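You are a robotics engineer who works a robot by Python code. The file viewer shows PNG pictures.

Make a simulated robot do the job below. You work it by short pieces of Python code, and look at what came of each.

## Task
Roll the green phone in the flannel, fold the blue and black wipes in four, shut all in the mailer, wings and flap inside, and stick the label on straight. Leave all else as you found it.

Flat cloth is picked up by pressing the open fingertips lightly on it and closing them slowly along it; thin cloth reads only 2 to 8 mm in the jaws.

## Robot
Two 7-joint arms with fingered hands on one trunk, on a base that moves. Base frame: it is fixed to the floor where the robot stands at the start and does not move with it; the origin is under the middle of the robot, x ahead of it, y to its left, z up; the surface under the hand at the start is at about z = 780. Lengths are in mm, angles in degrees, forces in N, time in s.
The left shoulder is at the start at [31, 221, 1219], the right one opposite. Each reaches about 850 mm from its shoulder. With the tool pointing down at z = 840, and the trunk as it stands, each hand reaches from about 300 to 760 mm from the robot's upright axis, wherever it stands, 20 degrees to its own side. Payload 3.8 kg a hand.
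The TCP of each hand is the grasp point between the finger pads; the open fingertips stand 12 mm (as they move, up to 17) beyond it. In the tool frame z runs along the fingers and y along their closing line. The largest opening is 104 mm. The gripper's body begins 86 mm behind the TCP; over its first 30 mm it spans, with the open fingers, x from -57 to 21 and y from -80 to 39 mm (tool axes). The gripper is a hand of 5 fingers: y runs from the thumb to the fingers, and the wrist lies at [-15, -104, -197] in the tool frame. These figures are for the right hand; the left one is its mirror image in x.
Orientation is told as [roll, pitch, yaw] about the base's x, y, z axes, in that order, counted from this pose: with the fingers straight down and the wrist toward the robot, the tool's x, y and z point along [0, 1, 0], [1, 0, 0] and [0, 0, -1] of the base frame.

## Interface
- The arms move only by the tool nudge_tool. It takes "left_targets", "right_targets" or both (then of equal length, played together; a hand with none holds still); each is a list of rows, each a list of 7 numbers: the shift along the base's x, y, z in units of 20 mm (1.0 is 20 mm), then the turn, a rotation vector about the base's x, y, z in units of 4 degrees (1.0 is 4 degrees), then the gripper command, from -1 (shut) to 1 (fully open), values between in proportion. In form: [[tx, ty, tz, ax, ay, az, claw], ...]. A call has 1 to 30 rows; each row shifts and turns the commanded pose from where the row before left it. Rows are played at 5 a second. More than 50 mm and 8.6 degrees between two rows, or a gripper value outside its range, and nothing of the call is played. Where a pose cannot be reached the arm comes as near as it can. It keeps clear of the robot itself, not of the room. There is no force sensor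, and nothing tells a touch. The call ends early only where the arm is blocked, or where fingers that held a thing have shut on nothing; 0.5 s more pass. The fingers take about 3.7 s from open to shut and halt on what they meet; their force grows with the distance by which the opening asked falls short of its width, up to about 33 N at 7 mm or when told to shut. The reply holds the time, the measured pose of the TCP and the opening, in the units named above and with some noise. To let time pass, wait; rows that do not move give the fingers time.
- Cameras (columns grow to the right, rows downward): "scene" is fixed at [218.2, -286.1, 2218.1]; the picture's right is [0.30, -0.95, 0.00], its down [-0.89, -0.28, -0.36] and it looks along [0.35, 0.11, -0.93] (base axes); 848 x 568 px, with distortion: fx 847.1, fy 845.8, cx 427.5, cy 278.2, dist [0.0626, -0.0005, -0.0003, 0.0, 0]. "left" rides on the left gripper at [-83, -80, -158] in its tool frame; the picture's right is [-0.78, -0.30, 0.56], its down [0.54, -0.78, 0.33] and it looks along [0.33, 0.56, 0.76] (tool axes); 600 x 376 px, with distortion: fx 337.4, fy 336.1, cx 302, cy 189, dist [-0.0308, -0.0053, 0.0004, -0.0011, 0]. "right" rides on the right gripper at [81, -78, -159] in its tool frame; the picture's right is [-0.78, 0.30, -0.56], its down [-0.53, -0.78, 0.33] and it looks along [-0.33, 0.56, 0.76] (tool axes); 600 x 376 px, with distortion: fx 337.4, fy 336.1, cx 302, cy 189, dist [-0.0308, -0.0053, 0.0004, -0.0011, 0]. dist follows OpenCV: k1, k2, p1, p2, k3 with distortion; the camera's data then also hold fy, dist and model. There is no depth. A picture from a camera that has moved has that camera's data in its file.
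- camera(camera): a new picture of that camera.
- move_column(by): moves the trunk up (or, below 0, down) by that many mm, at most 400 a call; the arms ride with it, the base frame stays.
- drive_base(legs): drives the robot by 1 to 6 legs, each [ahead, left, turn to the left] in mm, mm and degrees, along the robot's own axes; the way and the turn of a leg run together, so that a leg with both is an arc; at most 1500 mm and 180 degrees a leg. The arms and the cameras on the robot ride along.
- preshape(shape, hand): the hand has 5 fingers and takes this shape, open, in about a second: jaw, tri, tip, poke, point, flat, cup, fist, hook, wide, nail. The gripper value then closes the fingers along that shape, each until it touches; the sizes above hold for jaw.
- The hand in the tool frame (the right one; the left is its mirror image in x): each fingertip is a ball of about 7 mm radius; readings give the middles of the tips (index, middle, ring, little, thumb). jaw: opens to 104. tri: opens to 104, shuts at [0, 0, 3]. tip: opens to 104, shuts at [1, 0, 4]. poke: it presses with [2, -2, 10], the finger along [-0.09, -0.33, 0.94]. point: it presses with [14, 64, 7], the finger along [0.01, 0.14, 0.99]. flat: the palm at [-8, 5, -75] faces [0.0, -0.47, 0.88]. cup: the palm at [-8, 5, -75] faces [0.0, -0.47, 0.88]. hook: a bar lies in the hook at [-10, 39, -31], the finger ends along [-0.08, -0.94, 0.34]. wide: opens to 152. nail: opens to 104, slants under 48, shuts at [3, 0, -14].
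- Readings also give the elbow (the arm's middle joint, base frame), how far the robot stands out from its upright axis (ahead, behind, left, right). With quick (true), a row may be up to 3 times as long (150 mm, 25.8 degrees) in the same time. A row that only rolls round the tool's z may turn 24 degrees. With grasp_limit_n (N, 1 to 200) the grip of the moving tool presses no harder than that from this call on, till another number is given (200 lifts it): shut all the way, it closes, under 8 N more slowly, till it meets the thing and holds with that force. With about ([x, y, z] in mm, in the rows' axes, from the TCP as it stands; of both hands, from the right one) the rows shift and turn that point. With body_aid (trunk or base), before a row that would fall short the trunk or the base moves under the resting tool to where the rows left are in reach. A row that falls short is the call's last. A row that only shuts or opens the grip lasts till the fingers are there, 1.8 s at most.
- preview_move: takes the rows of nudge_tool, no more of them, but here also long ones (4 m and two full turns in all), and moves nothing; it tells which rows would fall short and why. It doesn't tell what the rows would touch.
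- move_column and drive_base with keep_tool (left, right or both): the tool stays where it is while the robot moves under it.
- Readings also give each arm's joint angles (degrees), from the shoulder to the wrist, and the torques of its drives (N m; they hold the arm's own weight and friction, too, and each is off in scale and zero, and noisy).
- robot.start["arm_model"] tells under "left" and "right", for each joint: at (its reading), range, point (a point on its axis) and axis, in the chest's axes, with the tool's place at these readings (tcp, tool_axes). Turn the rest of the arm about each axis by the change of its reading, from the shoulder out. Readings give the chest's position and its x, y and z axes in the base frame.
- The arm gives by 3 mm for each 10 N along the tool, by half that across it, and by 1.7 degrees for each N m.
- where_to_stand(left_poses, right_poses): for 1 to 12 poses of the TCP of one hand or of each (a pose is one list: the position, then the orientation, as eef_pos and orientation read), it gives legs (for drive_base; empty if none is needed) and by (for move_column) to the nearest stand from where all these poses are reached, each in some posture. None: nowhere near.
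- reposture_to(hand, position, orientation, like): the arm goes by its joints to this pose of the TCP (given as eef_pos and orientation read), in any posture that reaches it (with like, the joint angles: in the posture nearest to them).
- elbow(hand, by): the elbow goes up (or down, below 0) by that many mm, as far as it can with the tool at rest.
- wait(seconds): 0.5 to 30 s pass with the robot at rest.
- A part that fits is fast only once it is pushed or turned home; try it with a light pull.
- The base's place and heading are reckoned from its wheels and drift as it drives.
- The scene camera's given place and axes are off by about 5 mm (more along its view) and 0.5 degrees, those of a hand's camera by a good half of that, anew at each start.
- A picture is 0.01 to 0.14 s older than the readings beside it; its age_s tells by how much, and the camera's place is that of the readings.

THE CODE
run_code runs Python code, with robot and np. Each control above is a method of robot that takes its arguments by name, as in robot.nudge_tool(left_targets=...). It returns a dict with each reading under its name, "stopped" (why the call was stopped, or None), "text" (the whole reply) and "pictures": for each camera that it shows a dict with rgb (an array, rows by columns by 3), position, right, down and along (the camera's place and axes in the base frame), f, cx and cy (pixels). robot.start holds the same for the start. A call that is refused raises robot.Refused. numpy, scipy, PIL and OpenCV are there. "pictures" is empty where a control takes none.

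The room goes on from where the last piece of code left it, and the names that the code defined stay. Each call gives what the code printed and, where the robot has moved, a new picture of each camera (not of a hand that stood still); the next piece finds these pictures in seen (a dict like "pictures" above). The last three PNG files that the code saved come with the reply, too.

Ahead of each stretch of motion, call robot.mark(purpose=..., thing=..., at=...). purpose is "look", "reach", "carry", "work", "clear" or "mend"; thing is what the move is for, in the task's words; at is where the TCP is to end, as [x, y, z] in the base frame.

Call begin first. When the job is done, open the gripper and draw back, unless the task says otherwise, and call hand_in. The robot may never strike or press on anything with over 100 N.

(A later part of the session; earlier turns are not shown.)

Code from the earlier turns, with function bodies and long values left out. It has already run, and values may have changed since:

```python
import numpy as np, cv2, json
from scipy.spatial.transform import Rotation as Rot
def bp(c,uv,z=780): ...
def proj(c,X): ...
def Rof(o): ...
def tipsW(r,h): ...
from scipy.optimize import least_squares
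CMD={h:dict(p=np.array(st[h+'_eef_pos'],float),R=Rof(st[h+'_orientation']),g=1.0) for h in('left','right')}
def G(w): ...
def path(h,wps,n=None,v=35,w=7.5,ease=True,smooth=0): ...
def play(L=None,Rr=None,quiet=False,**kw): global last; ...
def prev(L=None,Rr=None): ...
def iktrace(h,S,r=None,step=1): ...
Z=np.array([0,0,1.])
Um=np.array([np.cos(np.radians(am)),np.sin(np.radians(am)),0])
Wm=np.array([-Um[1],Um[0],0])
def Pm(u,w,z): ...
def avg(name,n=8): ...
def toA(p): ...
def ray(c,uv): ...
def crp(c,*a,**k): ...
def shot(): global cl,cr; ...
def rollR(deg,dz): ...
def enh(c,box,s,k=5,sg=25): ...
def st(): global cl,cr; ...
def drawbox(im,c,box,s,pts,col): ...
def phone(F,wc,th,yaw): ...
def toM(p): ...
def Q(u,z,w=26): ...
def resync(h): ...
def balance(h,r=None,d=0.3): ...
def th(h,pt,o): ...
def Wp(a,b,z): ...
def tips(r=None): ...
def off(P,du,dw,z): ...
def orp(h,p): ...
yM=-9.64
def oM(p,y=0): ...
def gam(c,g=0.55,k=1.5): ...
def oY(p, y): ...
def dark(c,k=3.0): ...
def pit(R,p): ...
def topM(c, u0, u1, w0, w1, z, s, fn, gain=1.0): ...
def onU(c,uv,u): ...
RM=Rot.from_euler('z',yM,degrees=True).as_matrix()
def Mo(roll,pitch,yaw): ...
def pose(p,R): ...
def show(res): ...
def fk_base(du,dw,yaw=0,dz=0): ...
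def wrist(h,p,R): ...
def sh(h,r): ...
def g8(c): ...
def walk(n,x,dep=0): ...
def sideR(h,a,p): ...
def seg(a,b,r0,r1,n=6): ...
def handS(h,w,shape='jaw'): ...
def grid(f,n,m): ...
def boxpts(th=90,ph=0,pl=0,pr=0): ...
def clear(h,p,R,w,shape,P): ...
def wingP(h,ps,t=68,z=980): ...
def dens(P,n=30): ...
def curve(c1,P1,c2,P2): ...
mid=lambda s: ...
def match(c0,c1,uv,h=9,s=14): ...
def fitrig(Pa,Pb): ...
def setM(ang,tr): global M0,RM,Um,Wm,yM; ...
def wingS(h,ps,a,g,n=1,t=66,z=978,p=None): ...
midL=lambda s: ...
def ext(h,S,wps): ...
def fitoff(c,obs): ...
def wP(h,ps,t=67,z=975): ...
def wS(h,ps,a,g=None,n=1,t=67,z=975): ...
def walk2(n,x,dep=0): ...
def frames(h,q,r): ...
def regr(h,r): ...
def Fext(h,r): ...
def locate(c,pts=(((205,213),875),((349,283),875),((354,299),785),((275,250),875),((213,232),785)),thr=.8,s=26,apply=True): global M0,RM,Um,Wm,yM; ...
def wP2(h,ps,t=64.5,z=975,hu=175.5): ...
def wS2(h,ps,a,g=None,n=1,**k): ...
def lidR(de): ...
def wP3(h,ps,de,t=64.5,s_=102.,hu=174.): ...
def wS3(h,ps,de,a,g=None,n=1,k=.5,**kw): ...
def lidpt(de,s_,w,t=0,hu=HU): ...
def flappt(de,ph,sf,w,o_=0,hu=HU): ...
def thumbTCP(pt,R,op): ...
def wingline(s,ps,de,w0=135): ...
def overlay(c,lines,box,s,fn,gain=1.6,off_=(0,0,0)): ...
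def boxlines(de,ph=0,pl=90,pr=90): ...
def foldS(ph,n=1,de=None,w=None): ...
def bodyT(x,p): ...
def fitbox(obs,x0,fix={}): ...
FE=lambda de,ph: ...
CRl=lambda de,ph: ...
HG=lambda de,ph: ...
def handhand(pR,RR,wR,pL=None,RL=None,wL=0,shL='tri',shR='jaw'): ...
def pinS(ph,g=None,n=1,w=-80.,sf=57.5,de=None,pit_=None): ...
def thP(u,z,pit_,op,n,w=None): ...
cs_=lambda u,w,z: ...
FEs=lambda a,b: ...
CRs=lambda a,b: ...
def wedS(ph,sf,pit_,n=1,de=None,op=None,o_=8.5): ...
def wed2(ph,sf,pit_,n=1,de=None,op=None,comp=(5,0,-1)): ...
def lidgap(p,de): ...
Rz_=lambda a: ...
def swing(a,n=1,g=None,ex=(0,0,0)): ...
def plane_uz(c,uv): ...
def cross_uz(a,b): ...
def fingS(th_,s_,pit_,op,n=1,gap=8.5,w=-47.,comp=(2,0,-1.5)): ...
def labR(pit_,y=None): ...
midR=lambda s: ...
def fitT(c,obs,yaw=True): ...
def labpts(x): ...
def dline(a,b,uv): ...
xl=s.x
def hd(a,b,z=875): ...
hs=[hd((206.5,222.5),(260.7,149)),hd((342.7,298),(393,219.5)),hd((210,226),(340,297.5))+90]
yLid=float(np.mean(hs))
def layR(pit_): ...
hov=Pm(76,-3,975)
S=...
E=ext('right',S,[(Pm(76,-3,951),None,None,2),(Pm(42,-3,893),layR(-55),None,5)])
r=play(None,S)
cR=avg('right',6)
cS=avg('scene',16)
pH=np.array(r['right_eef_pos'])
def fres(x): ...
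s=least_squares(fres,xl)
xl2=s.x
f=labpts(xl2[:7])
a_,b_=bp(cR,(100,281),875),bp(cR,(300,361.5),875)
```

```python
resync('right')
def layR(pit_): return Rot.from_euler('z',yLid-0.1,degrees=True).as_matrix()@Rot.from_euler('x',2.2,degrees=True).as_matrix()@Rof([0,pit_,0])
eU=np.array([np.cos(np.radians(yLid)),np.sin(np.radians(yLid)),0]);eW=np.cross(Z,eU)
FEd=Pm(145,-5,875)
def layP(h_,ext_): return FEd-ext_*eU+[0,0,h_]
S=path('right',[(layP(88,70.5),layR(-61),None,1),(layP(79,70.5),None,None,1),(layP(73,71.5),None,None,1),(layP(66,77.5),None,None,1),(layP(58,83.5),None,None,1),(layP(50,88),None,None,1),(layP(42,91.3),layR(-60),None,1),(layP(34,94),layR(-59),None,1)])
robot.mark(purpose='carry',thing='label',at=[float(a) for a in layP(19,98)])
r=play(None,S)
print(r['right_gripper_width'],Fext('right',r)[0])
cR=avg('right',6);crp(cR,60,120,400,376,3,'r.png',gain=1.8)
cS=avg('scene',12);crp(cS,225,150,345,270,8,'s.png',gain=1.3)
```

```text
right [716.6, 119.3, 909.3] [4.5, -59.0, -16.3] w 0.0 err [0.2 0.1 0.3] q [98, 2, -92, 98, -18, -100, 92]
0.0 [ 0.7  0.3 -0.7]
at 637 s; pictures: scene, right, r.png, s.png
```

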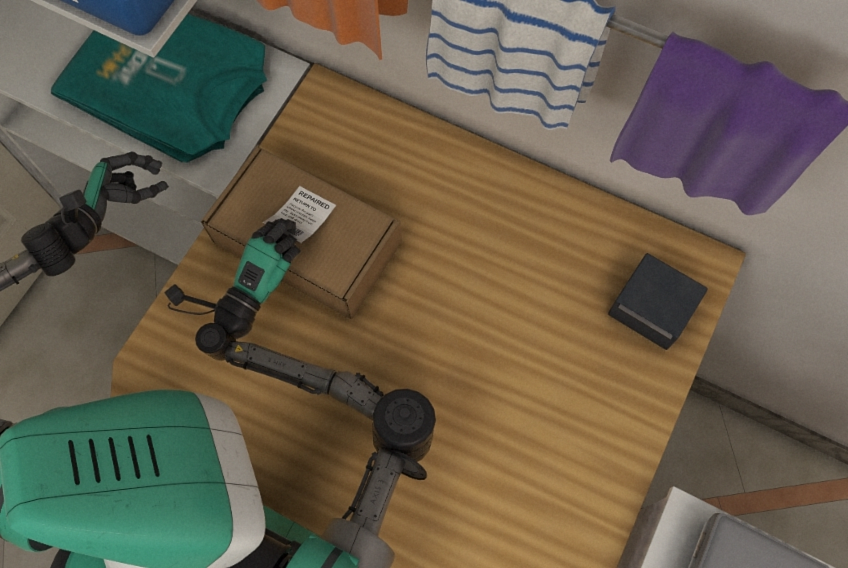

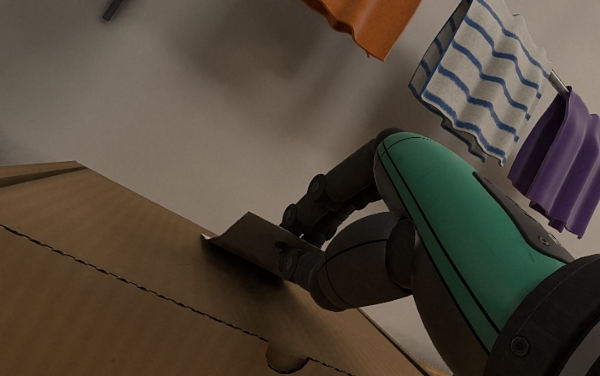

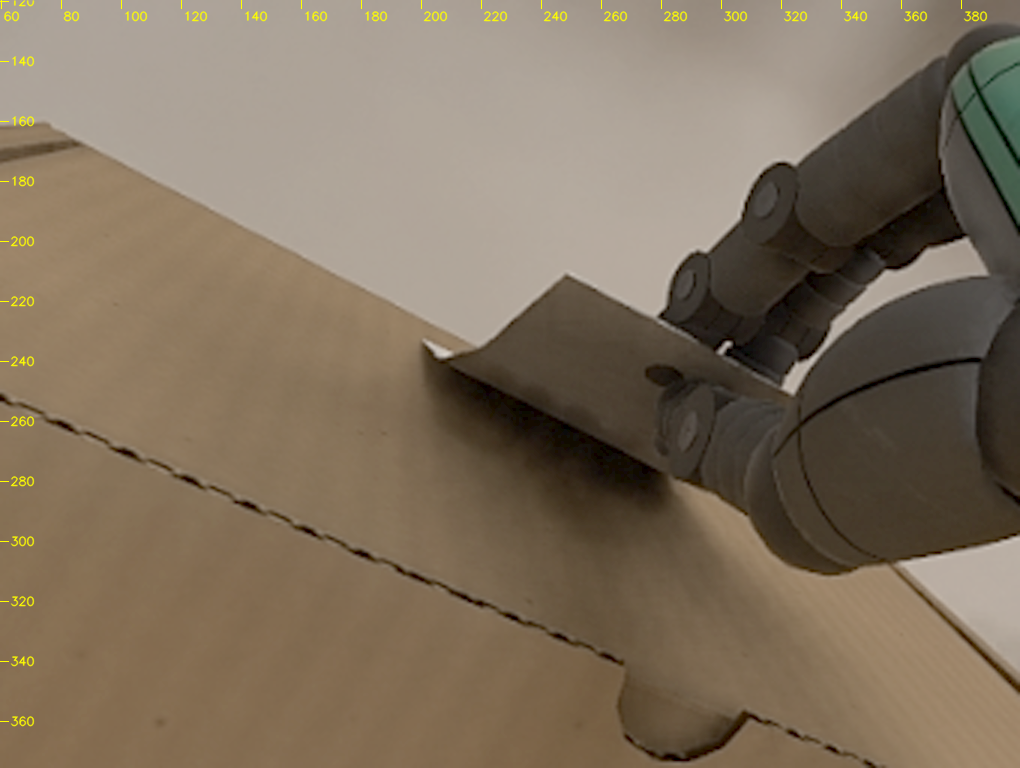

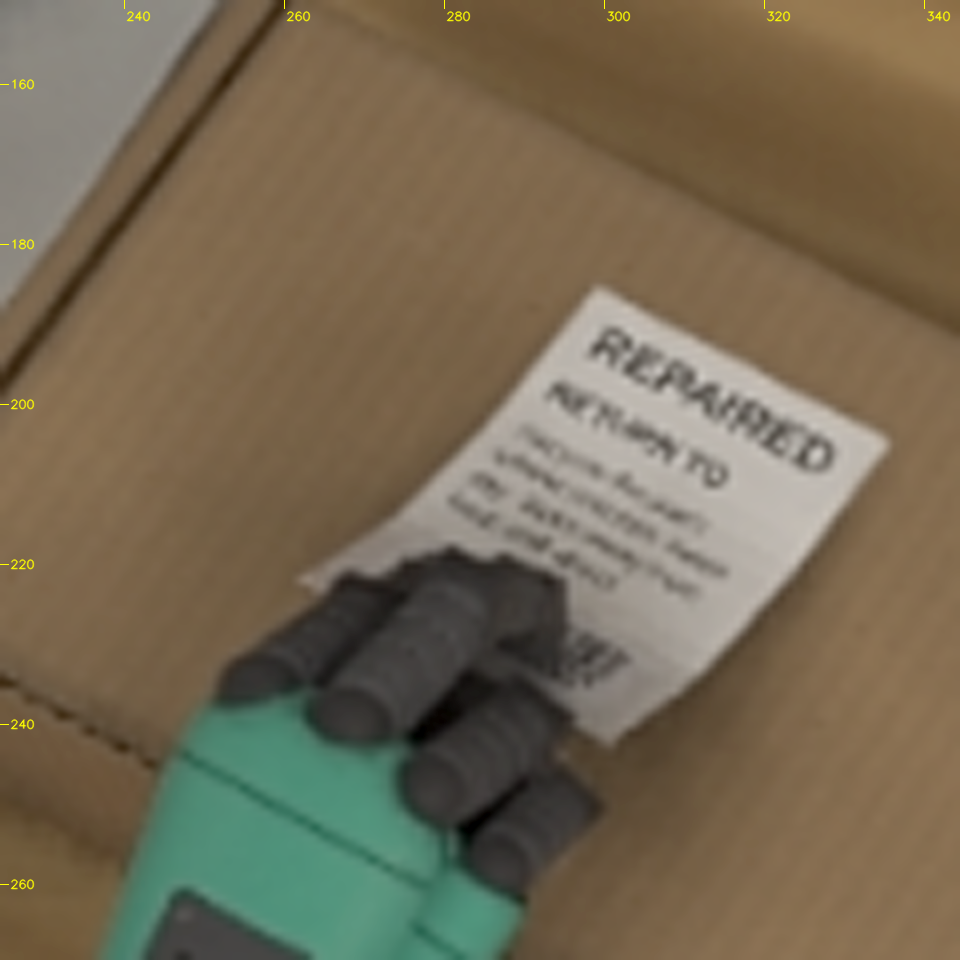

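```python
print(toM(bp(cS,(299,185),875)),toM(bp(cS,(335.8,204.8),875)),round(hd((299,185),(335.8,204.8))+90-yLid,2))
print(onU(cR,(200,232.5),145),onU(cR,(160,297),2))
r=play(None,path('right',[(layP(27,96),layR(-57),None,1),(layP(21,97.7),layR(-55),None,1)]),quiet=True)
robot.mark(purpose='clear',thing='label',at=[float(a) for a in layP(26,125)])
r=play(None,path('right',[(layP(23,97),None,G(8),1),(layP(25,96),None,G(15),1),(layP(25,96),None,G(15),1),(layP(25,102),None,None,1),(layP(25,109),None,None,1)]))
print(r['right_gripper_width'],Fext('right',r)[0],[toM(p) for p in tipsW(r,'right')[[0,1,4]]])
cR=avg('right',6);crp(cR,60,120,400,376,3,'r.png',gain=1.8)
cS=avg('scene',12);crp(cS,225,150,345,270,8,'s.png',gain=1.3)
```

```text
[142.8  38.1 875. ] [142.6 -38.7 875. ] -0.54
[145.   32.9 874.7] [  2.   54.6 872.5]
right [701.6, 122.4, 900.9] [3.9, -55.2, -15.3] w 18.0 err [-0.1  0.1  0.9] q [97, 2, -91, 100, -15, -102, 91]
18.0 [ 2.6  0.1 -1. ] [array([ 48.1,   2. , 910.7]), array([ 47.9, -14.4, 910.3]), array([ 26.3,  -5.5, 881.4])]
at 640 s; pictures: scene, right, r.png, s.png
```

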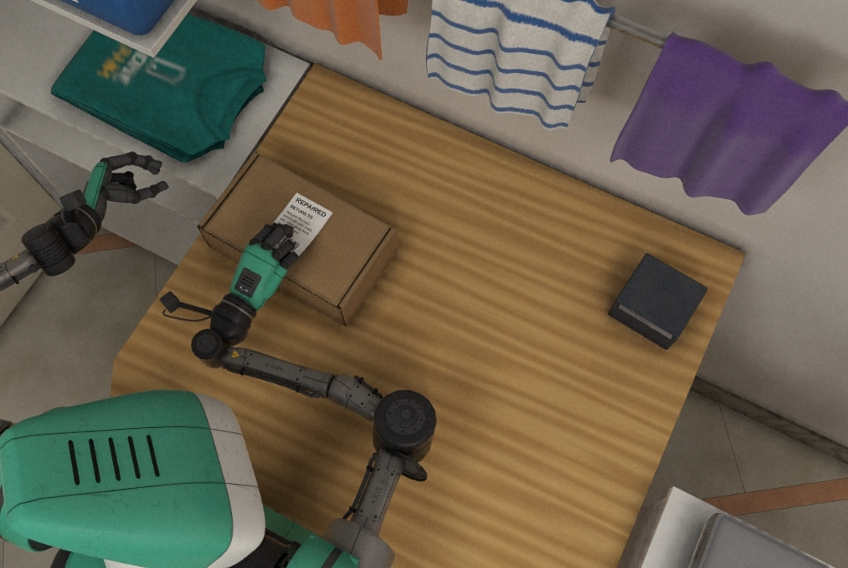

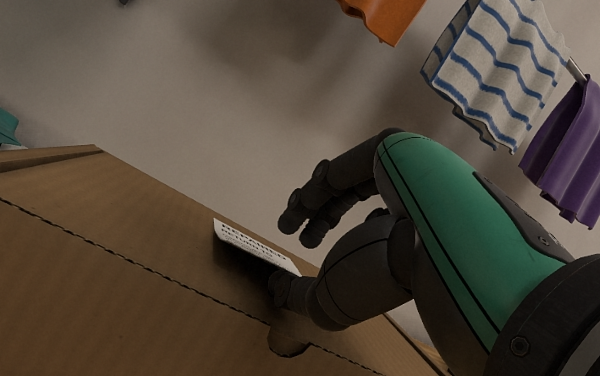

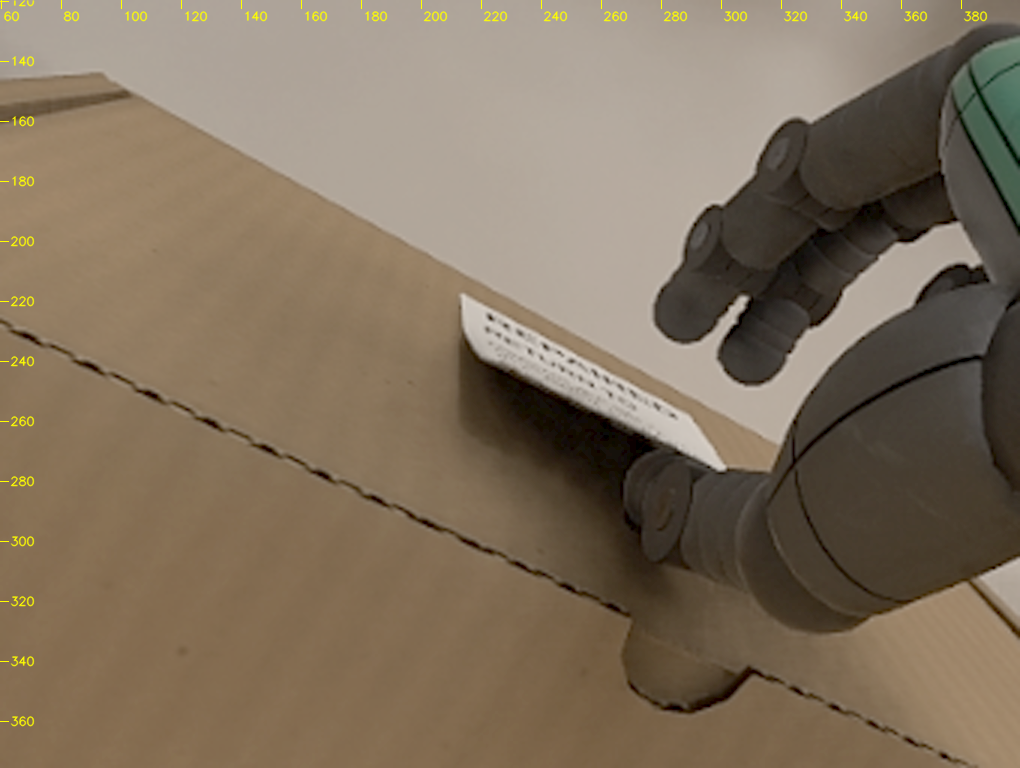

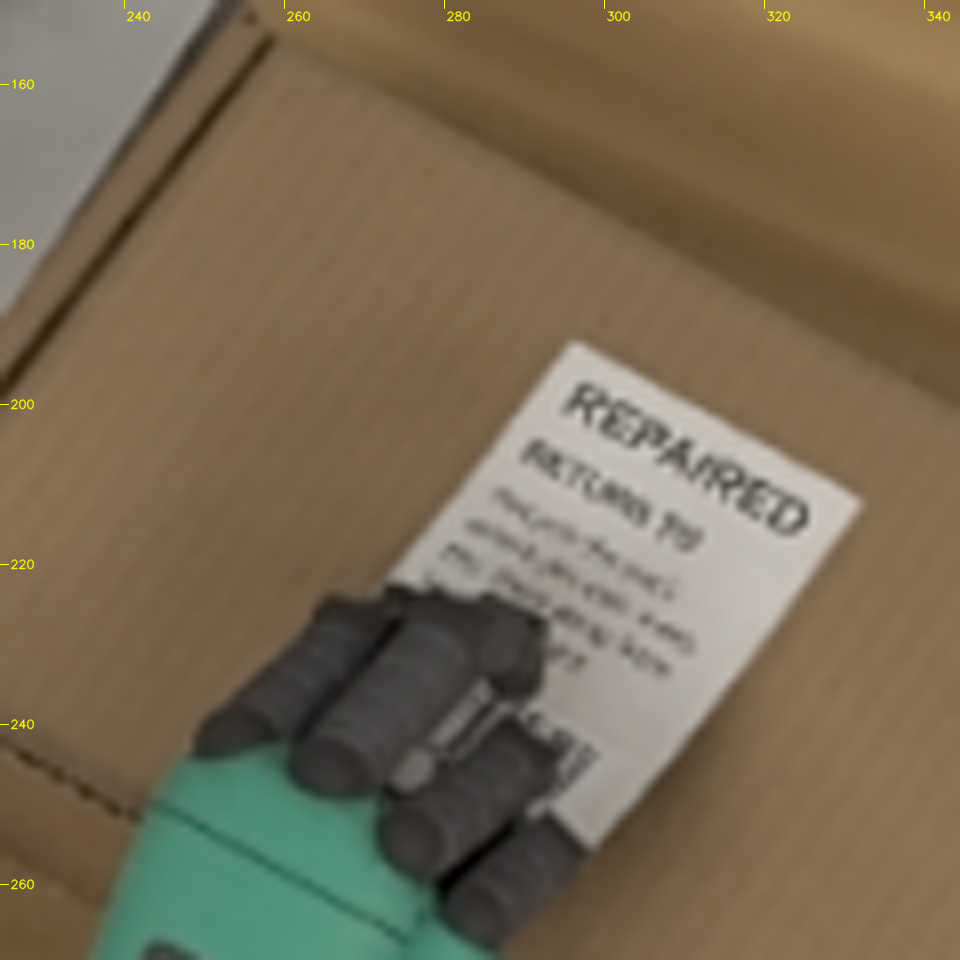

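```python
r=play(None,path('right',[(layP(29.5,109),None,None,1),(layP(29.5,116),None,None,1),(layP(29.5,125),None,None,1),(layP(30,134),None,None,1),(layP(34,143),None,None,1)]))
print(r['right_gripper_width'],Fext('right',r)[0],[toM(p) for p in tipsW(r,'right')[[0,1,4]]])
cR=avg('right',6);crp(cR,60,120,400,376,3,'r.png',gain=1.8)
cS=avg('scene',12);crp(cS,190,135,410,335,4.5,'s.png',gain=1.3)
```

```text
right [667.6, 129.4, 909.9] [3.9, -55.2, -15.2] w 16.1 err [-0.9 -0.2  0.9] q [98, 1, -91, 106, -15, -107, 89]
16.1 [ 0.1  0.3 -0.8] [array([ 13.4,   1.4, 919.7]), array([ 13.2, -15. , 919.3]), array([ -6.7,  -7. , 894.1])]
at 642 s; pictures: scene, right, r.png, s.png
```

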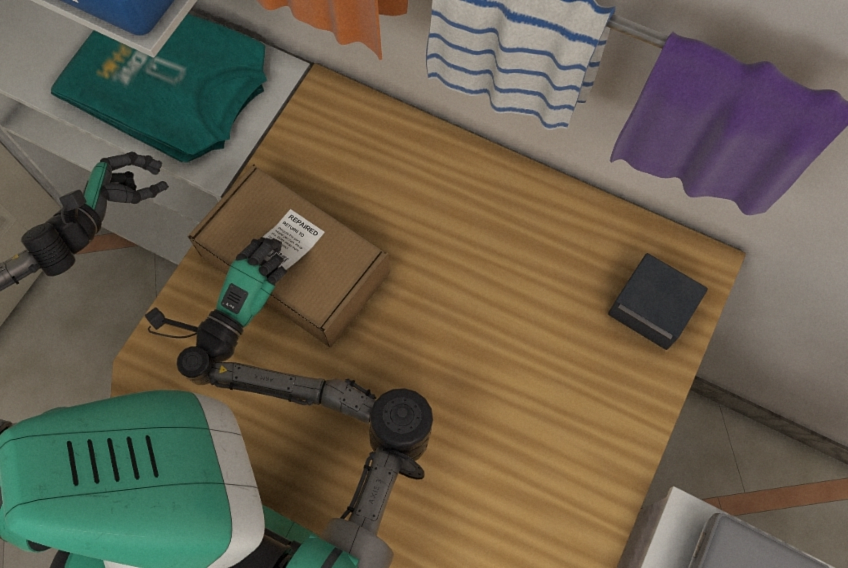

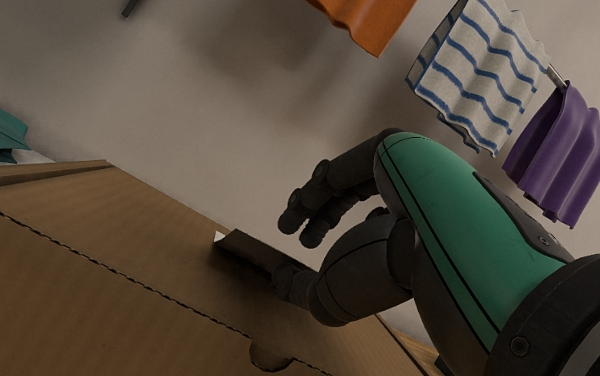

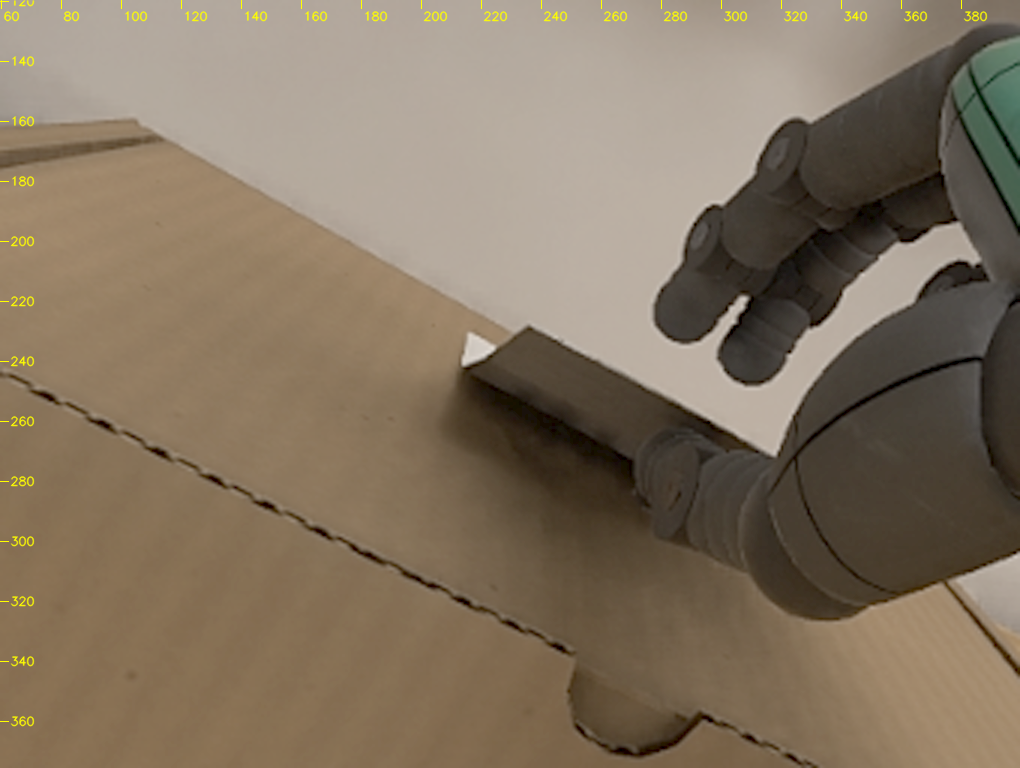

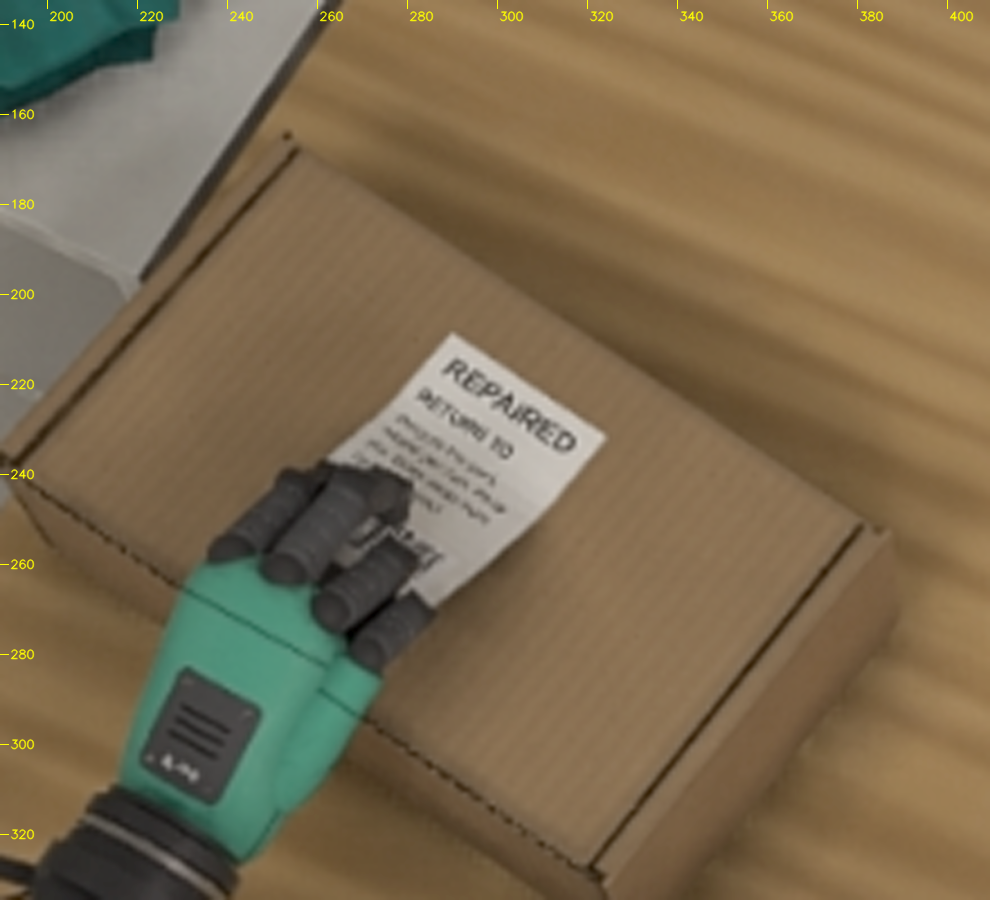

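```python
crp(cS,170,150,400,355,4.3,'s.png',gain=1.4)
Pn=np.array([[1.4,135.8],[168.9,136.7],[1.6,-141.8],[168.6,-139.9]]);Pn_id=np.array([[1.5,138.6],[169,138.6],[1.5,-138.6],[169,-138.6]])
Pc=np.array([toM(bp(cS,uv,875))[:2] for uv in((193.5,237.3),(255.8,167),(320.8,327.5),(381,251))]);print(Pc)
an,tr=fitrig(Pn_id,Pc);print(an,tr);setM(an,tr);yLid=yM
for uv in((290,208.3),(324.3,231.7),(286,269)): print(toM(bp(cS,uv,875)))
print('label yaw',round(hd((290,208.3),(324.3,231.7))+90-yM,2),'corners in table frame',[toA(Pm(u,w,781))[:2] for u,w in((0,148),(173,148),(0,-148))])
print([toM(p) for p in tipsW(r,'right')[[0,1,4]]],onU(cR,(213,242),90),onU(cR,(216,230.5),143))
tl=np.array(r['left_fingertips']);print(tl)
def pressL(a,p_,uF,z,n=1,w=0.):
    R=sideR('left',a,p_);dv=R@(tl[1]-tl[4]);ax=np.cross(Z,dv);ax/=np.linalg.norm(ax)
    R=Rot.from_rotvec(ax*np.arcsin(dv[2]/np.linalg.norm(dv))).as_matrix()@R
    mid_=R@((tl[1]+tl[4])/2)
    return (Pm(uF,w,z)+RM@np.array([-2,-4,0.])-mid_,R,None,n)
for a,p_ in((10,50),(20,50),(20,60),(30,55)):
    p,R,g,n=pressL(a,p_,108,882);print(a,p_,[toM(p+R@t) for t in tl[[0,1,4]]],handhand(np.array(r['right_eef_pos']),Rof(r['right_orientation']),16,p,R,22,'tri','tri'),clear('left',p,R,22,'tri',boxpts(0,90,88,88))['shelf'])
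    iktrace('left',path('left',[(p+[0,30,45],R,None,8),(p,R,None,2)]),step=4)
```

```text
[[ -32.7  138.6]
 [ 134.2  123.8]
 [ -60.6 -138.2]
 [ 107.2 -152.7]]
-5.489032723422564 [-47.83408838   1.02960724]
[141.4  39.3 875. ]
[141.  -36.9 875. ]
[ 48.4 -27.2 875. ]
label yaw -0.33 corners in table frame [array([609.4, 396.3]), array([780.5, 370.9]), array([566. , 103.6])]
[array([ 60.9,   6.2, 919.7]), array([ 62.2, -10.1, 919.3]), array([ 41.7,  -4.1, 894.1])] [ 90.   36.4 879.4] [143.   34.5 875.2]
[[ -7.6  18.2   4. ]
 [  8.8  18.1   2.6]
 [ 24.2  -7.6 -54.4]
 [ 36.2  -9.  -61.9]
 [  0.4 -18.6   3.2]]
10 50 [array([124.9, -11.1, 891.1]), array([123.6,   2.6, 882. ]), array([ 88.4, -10.6, 882. ])] (-9, 'f0', 'thumb') 201
0 [730. 323. 935.] [-58.  -2.  36.] [ 64. 103. -42. 127.  51. -32. 122.] 0.0 0.0 elbow [ 261.  576. 1041.]
4 [724. 218. 933.] [-47.  -7.  11.] [ 68.  81. -37. 122.  70. -44.  79.] 0.0 0.0 elbow [338. 561. 968.]
8 [720. 124. 910.] [-39.  -7.  -8.] [ 77.  61. -43. 114.  72. -55.  58.] 0.0 0.0 elbow [416. 506. 922.]
9 [720. 109. 887.] [-39.  -7.  -8.] [ 75.  59. -45. 114.  68. -53.  60.] 0.0 0.0 elbow [419. 500. 912.]
20 50 [array([125.9,  -7.7, 891.1]), array([122.2,   5.6, 882. ]), array([ 89.8, -13.6, 882. ])] (-18, 'f0', 'thumb') 222
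0 [730. 323. 935.] [-58.  -2.  37.] [ 64. 103. -42. 128.  49. -34. 124.] 0.0 0.0 elbow [ 262.  576. 1039.]
4 [724. 218. 933.] [-47.  -6.  17.] [ 69.  80. -38. 125.  60. -49.  91.] 0.0 0.0 elbow [342. 559. 966.]
8 [721. 124. 910.] [-39.  -7.   2.] [ 78.  61. -45. 119.  59. -59.  75.] 0.0 0.0 elbow [416. 506. 924.]
9 [721. 109. 887.] [-39.  -7.   2.] [ 76.  59. -47. 119.  54. -58.  78.] 0.0 0.0 elbow [420. 499. 913.]
20 60 [array([126.6,  -8.4, 888.7]), array([122. ,   5.9, 882. ]), array([ 90. , -13.9, 882. ])] (-23, 'f0', 'thumb') 214
0 [730. 323. 935.] [-56.  -2.  37.] [ 64. 102. -41. 128.  51. -36. 122.] 0.0 0.0 elbow [ 264.  576. 1037.]
4 [725. 217. 933.] [-41.  -6.  17.] [ 73.  76. -38. 124.  60. -60.  87.] 0.0 0.0 elbow [361. 549. 957.]
8 [721. 123. 909.] [-29.  -5.   2.] [ 84.  55. -48. 117.  57. -73.  73.] 0.0 0.0 elbow [442. 484. 928.]
9 [721. 108. 887.] [-29.  -5.   2.] [ 82.  53. -50. 117.  53. -71.  75.] 0.0 0.0 elbow [445. 477. 919.]
30 55 [array([126.7,  -4.5, 889.9]), array([120.2,   8.4, 882. ]), array([ 91.8, -16.4, 882. ])] (-24, 'f0', 'thumb') 233
0 [730. 323. 935.] [-57.  -2.  39.] [ 65. 102. -42. 128.  49. -37. 124.] 0.0 0.0 elbow [ 265.  576. 1036.]
4 [725. 218. 933.] [-44.  -6.  24.] [ 73.  76. -39. 127.  54. -61.  98.] 0.0 0.0 elbow [360. 550. 957.]
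8 [721. 123. 909.] [-34.  -6.  12.] [ 82.  56. -48. 121.  49. -74.  87.] 0.0 0.0 elbow [437. 487. 925.]
9 [721. 108. 887.] [-34.  -6.  12.] [ 80.  54. -51. 121.  44. -73.  89.] 0.0 0.0 elbow [441. 480. 914.]
at 642 s; pictures: s.png
```

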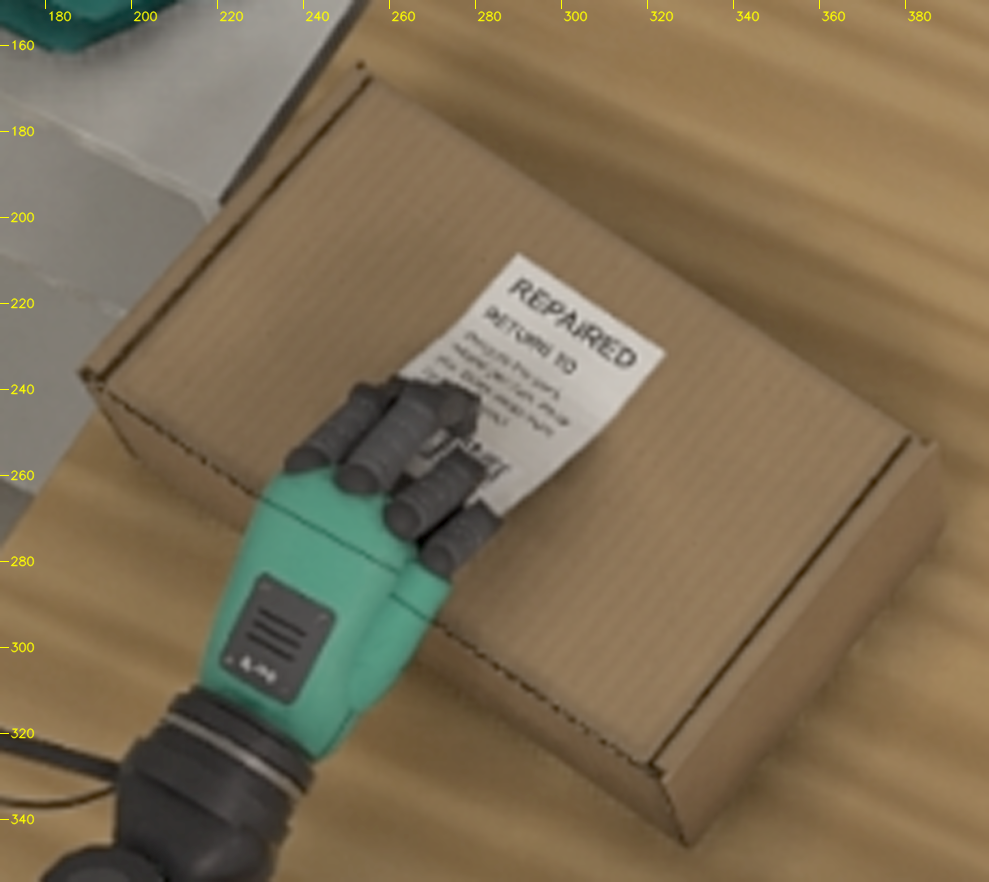

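```python
pRt=np.array(r['right_eef_pos']);RRt=Rof(r['right_orientation'])
for a,p_,uF,w in((0,40,114,12),(-10,40,114,12),(-10,48,114,12),(-18,45,114,10),(0,34,114,15)):
    p,R,g,n=pressL(a,p_,uF,882,w=w);c_=clear('left',p,R,22,'tri',boxpts(0,90,88,88))
    print(a,p_,[toM(p+R@t) for t in tl[[0,1,4]]],handhand(pRt,RRt,16,p,R,22,'tri','tri'),c_['shelf'],c_['walls'],[toM(p+R@t)[2] for t in tl[[2,3]]])
    iktrace('left',path('left',[(p+[0,30,45],R,None,8),(p,R,None,2)]),step=9)
```

```text
0 40 [array([128.9,  -0.9, 893.2]), array([130.6,  11. , 882. ]), array([ 93.4,   5. , 882. ])] (17, 'f0', 'thumb') 173 (33, 'f1') [np.float64(903.8), np.float64(899.6)]
0 [731. 325. 935.] [-59.  -2.  35.] [ 63. 104. -43. 127.  51. -28. 122.] 0.0 0.0 elbow [ 259.  576. 1043.]
9 [729. 119. 887.] [-49.  -9. -18.] [ 70.  59. -41. 104.  95. -45.  32.] 0.0 0.0 elbow [412. 502. 900.]
-10 40 [array([127.1,  -3.7, 893.2]), array([130.8,   7.7, 882. ]), array([ 93.2,   8.3, 882. ])] (24, 'f0', 'thumb') 144 (29, 'curl') [np.float64(903.8), np.float64(899.6)]
0 [731. 325. 935.] [-59.  -2.  33.] [ 62. 104. -43. 126.  53. -26. 120.] 0.0 0.0 elbow [ 258.  575. 1045.]
9 [729. 120. 887.] [-49.  -9. -28.] [ 72.  54. -40.  95. 106. -54.  16.] 0.0 0.0 elbow [429. 484. 895.]
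-10 48 [array([127.3,  -4.9, 891.5]), array([130.8,   8.1, 882. ]), array([ 93.2,   7.9, 882. ])] (19, 'f0', 'thumb') 140 (32, 'f1') [np.float64(911.5), np.float64(909.2)]
0 [731. 325. 935.] [-58.  -2.  34.] [ 62. 104. -42. 126.  54. -27. 118.] 0.0 0.0 elbow [ 259.  576. 1044.]
9 [729. 119. 887.] [-41.  -8. -28.] [ 76.  54. -42.  97.  97. -57.  21.] 0.0 0.0 elbow [435. 482. 904.]
-18 45 [array([125.3,  -8.5, 892.2]), array([130.6,   3.3, 882. ]), array([ 93.4,   8.7, 882. ])] (24, 'f0', 'thumb') 123 (29, 'curl') [np.float64(908.7), np.float64(905.7)]
0 [731. 324. 935.] [-59.  -2.  33.] [ 62. 104. -42. 125.  55. -25. 117.] 0.0 0.0 elbow [ 258.  575. 1046.]
9 [728. 117. 887.] [-44.  -8. -36.] [ 77.  50. -42.  89. 107. -62.   9.] 0.0 0.0 elbow [447. 467. 901.]
0 34 [array([128.5,   3. , 894.4]), array([130.6,  13.6, 882. ]), array([ 93.4,   8.4, 882. ])] (23, 'f0', 'thumb') 175 (30, 'palm') [np.float64(897.7), np.float64(892.1)]
0 [731. 325. 935.] [-60.  -1.  35.] [ 63. 104. -44. 126.  51. -27. 123.] 0.0 0.0 elbow [ 258.  576. 1044.]
9 [730. 123. 887.] [-55. -10. -18.] [ 66.  59. -39. 102. 104. -42.  25.] 0.0 0.0 elbow [406. 504. 893.]
at 642 s; pictures: none, as the robot has not moved
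```

```python
resync('left')
pP,RP,_,_=pressL(-10,44,114,882,w=12)
R0l=CMD['left']['R'];rvl=Rot.from_matrix(RP@R0l.T).as_rotvec();midL=lambda s:Rot.from_rotvec(rvl*s).as_matrix()@R0l
SL=path('left',[(pP+95*Wm+[0,0,52],midL(.8),None,8),(pP+22*Wm+[0,0,30],RP,None,3),(pP+[0,0,9],RP,None,2)],smooth=1)
print([handhand(pRt,RRt,16,p,R,22,'tri','tri')[0] for p,R,g in SL],[clear('left',p,R,22,'tri',boxpts(0,90,88,88))['lid'][0] for p,R,g in SL])
pv=prev(SL,None)
if 'every row' in pv['text']:
    robot.mark(purpose='reach',thing='label',at=[float(a) for a in pP])
    r=play(SL,None)
    print([toM(p) for p in tipsW(r,'left')[[0,1,4]]],Fext('left',r)[0],r['left_elbow'])
    cL=avg('left',4);crp(cL,200,150,500,376,3.3,'l.png',gain=1.6)
    cS=avg('scene',8);crp(cS,170,150,400,355,4.3,'s.png',gain=1.4)
```

```text
[119, 124, 130, 132, 119, 106, 95, 82, 63, 43, 29, 23, 18] [78, 68, 61, 56, 54, 51, 52, 51, 45, 38, 30, 21, 10]
every row is in reach
left fingertips at the last pose, as now bent (base frame): [[740.0, 104.0, 902.0], [748.0, 114.0, 891.0], [747.0, 174.0, 917.0], [752.0, 186.0, 914.0], [712.0, 127.0, 892.0]]
left [728.8, 119.2, 896.9] [-44.5, -8.4, -28.7] w 23.4 err [-0.5 -0.   0.6] q [72, 51, -36, 96, 99, -60, 20]
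[array([126.7,  -4.6, 902. ]), array([130.4,   7.6, 891.6]), array([ 92.7,   8.1, 891.6])] [ 0.5  0.1 -0.5] [435.0, 474.1, 891.1]
at 645 s; pictures: scene, left, l.png, s.png
```

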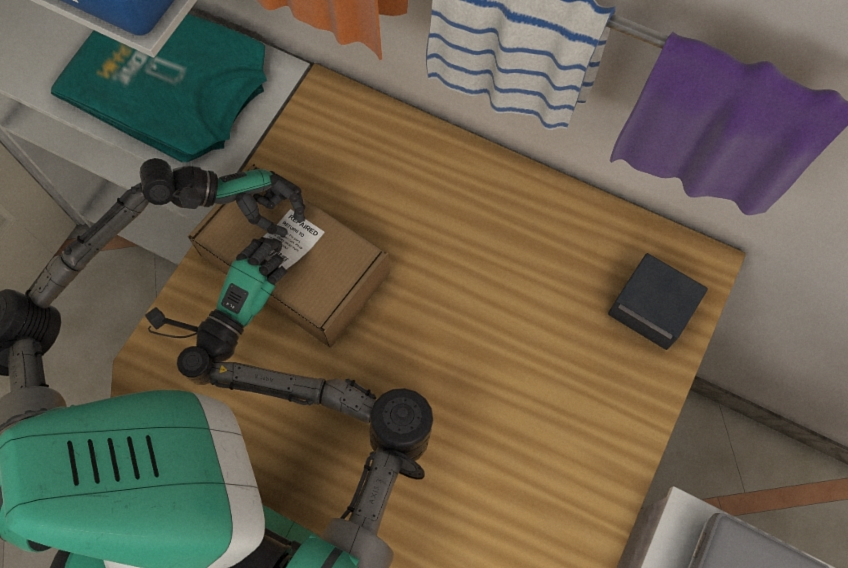

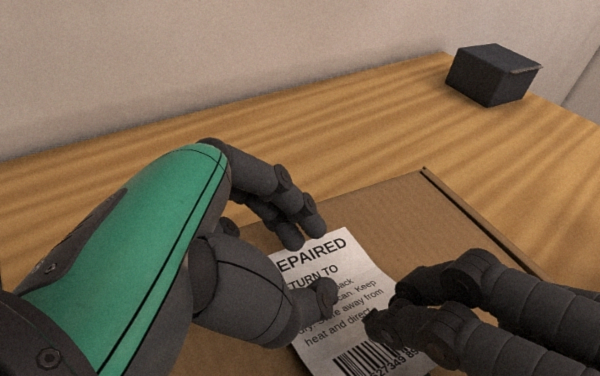

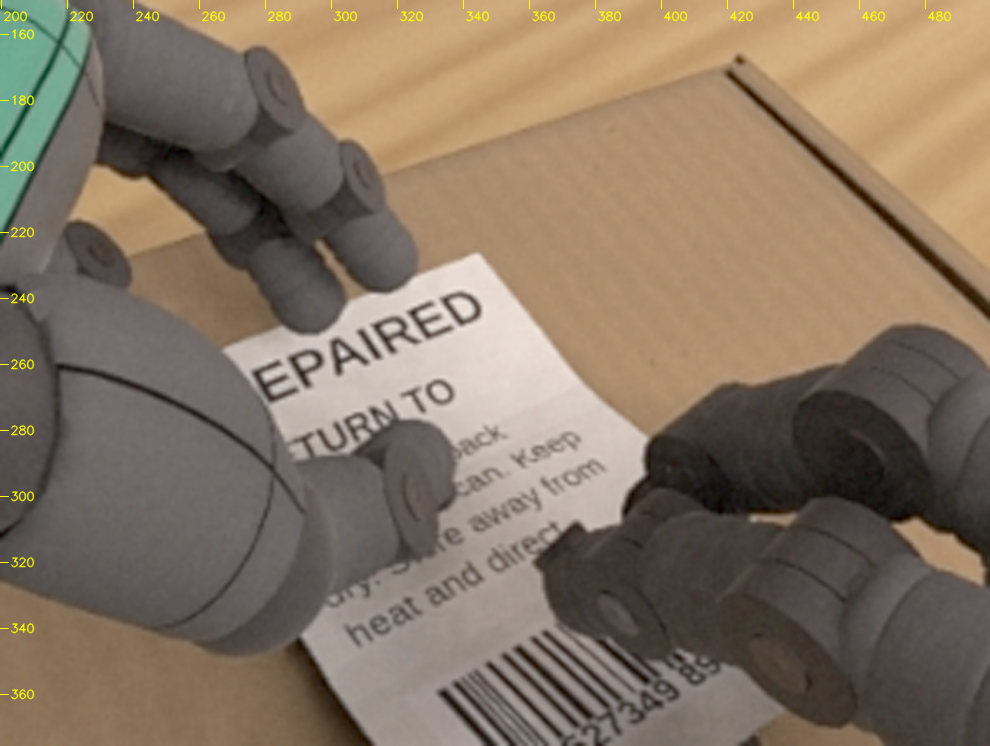

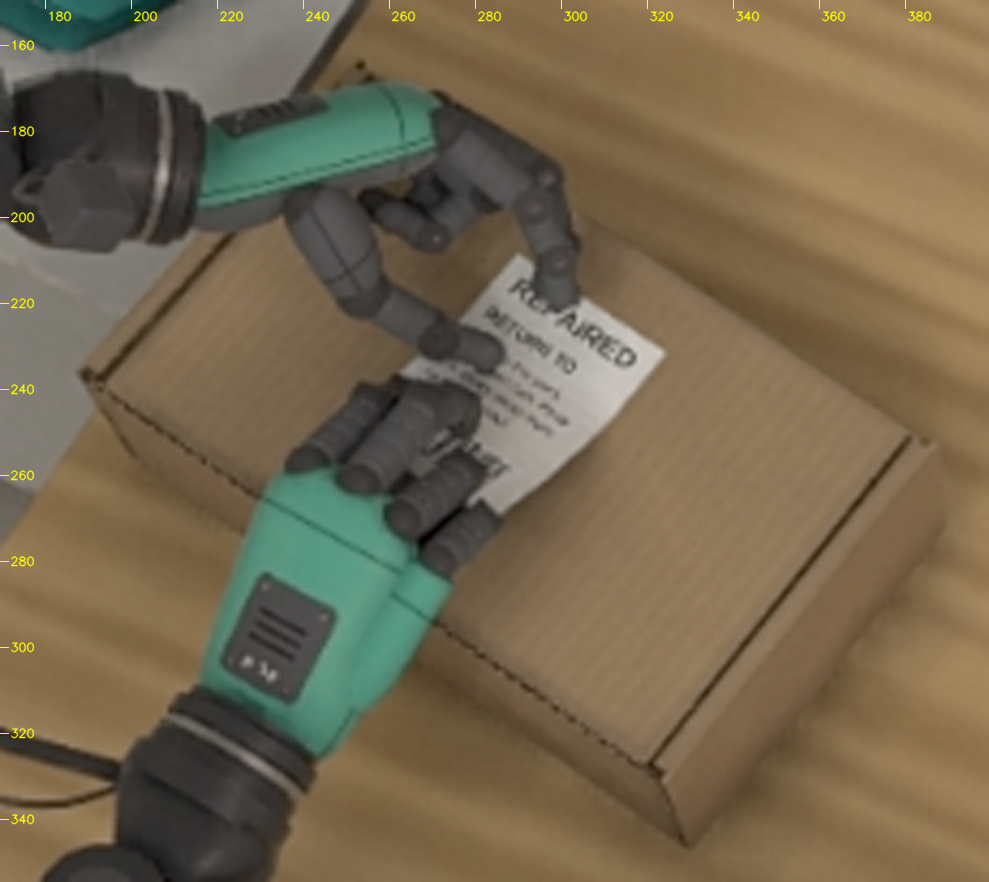

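```python
robot.mark(purpose='work',thing='label',at=[float(a) for a in pP-[0,0,3]])
pr=CMD['right']['p'].copy()
r=play(path('left',[(pP+[0,0,3],None,None,1),(pP-[0,0,1],None,None,1),(pP-[0,0,4],None,None,1)]),path('right',[(pr-[0,0,8],None,None,3)]))
for h in('left','right'): print(h,Fext(h,r)[0],[toM(p) for p in tipsW(r,h)[[0,1,4]]])
cR=avg('right',6);crp(cR,60,120,400,376,3,'r.png',gain=1.8)
```

```text
left [729.5, 119.3, 885.1] [-44.6, -8.5, -28.6] w 23.7 err [0.2 0.1 1.8] q [71, 51, -36, 96, 99, -58, 18]
right [667.6, 128.9, 901.6] [3.9, -55.2, -15.3] w 16.1 err [-0.9 -0.7  0.6] q [97, 1, -92, 105, -16, -107, 90]
left [0.4 1.3 3.8] [array([127.3,  -4.3, 890.3]), array([132.6,   7.9, 878.8]), array([ 91.6,   7.9, 881.1])]
right [-0.7 -0.1 -0.8] [array([ 61.1,   5.7, 911.4]), array([ 62.4, -10.6, 911. ]), array([ 42.6,  -3.1, 886.4])]
at 646 s; pictures: scene, right, left, r.png
```

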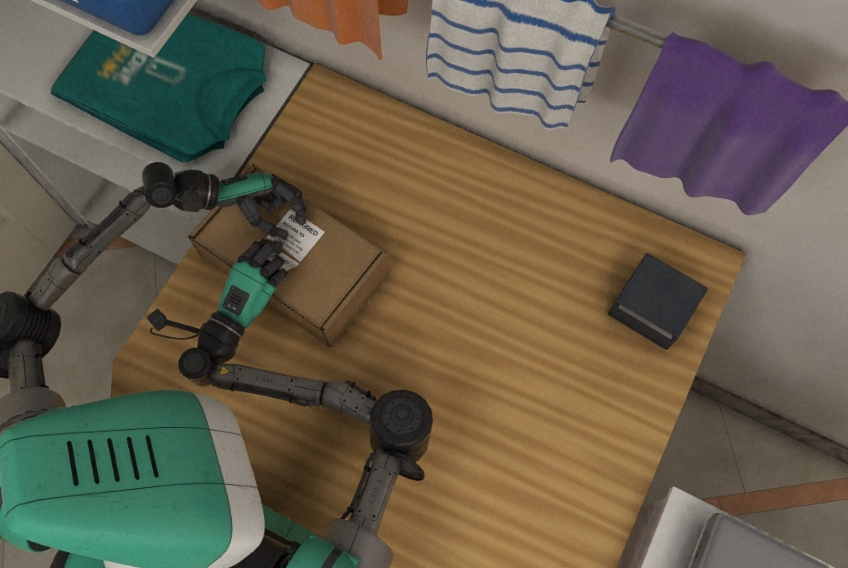

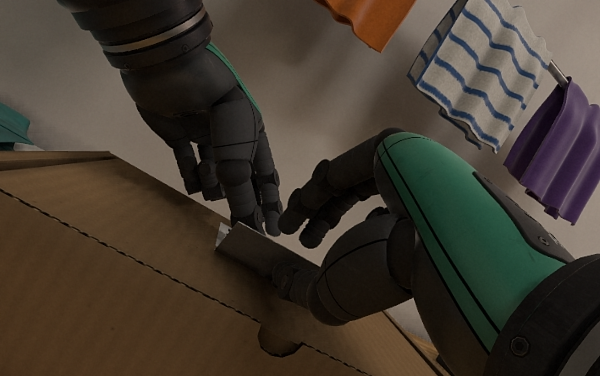

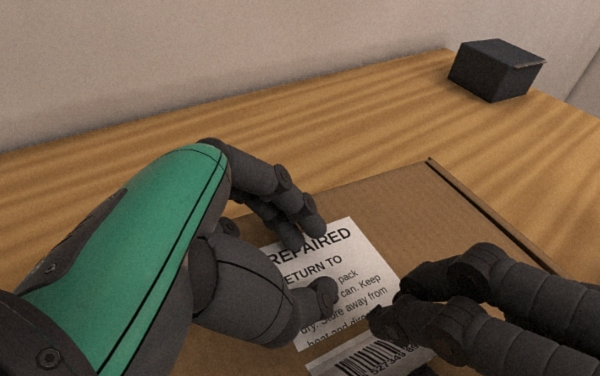

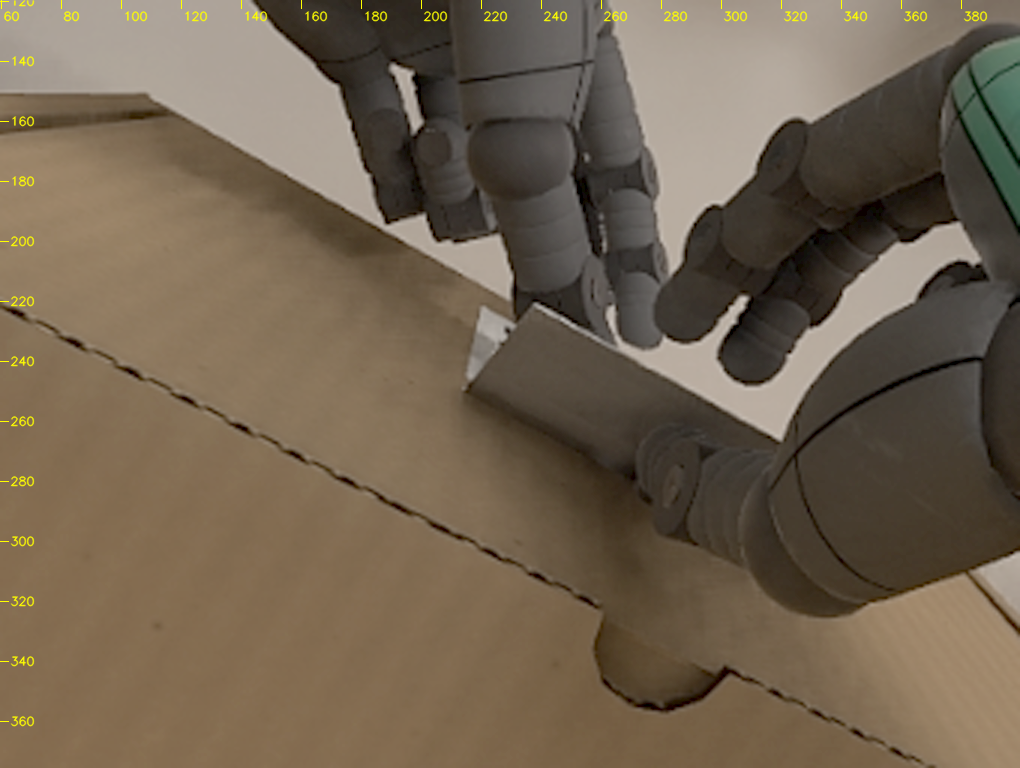

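```python
r=play(path('left',[(pP-[0,0,6.5],None,None,1)]),None,quiet=True);print(Fext('left',r)[0])
pr=CMD['right']['p'].copy()
robot.mark(purpose='clear',thing='label',at=[float(a) for a in pr-22*Um])
r=play(None,path('right',[(pr-5*Um,None,None,1),(pr-10*Um,None,None,1),(pr-16*Um,None,None,1),(pr-22*Um,None,None,1)]))
for h in('left','right'): print(h,Fext(h,r)[0],[toM(p) for p in tipsW(r,h)[[0,1,4]]])
cR=avg('right',6);crp(cR,60,120,400,376,3,'r.png',gain=1.8)
cS=avg('scene',8);crp(cS,170,150,400,355,4.3,'s.png',gain=1.4)
```

```text
[0.9 1.5 9.8]
right [648.0, 136.5, 901.6] [3.9, -55.2, -15.3] w 16.1 err [0.4 0.1 0.6] q [96, -1, -92, 107, -17, -111, 89]
left [1.5 1.2 8.3] [array([123.7,  -2.9, 890. ]), array([131.3,   6.8, 879.3]), array([ 98.7,   8.8, 881.5])]
right [ 0.3  0.  -0.9] [array([ 40.1,   6.8, 911.4]), array([ 41.4,  -9.5, 911. ]), array([ 21.6,  -2. , 886.4])]
at 649 s; pictures: scene, right, r.png, s.png
```

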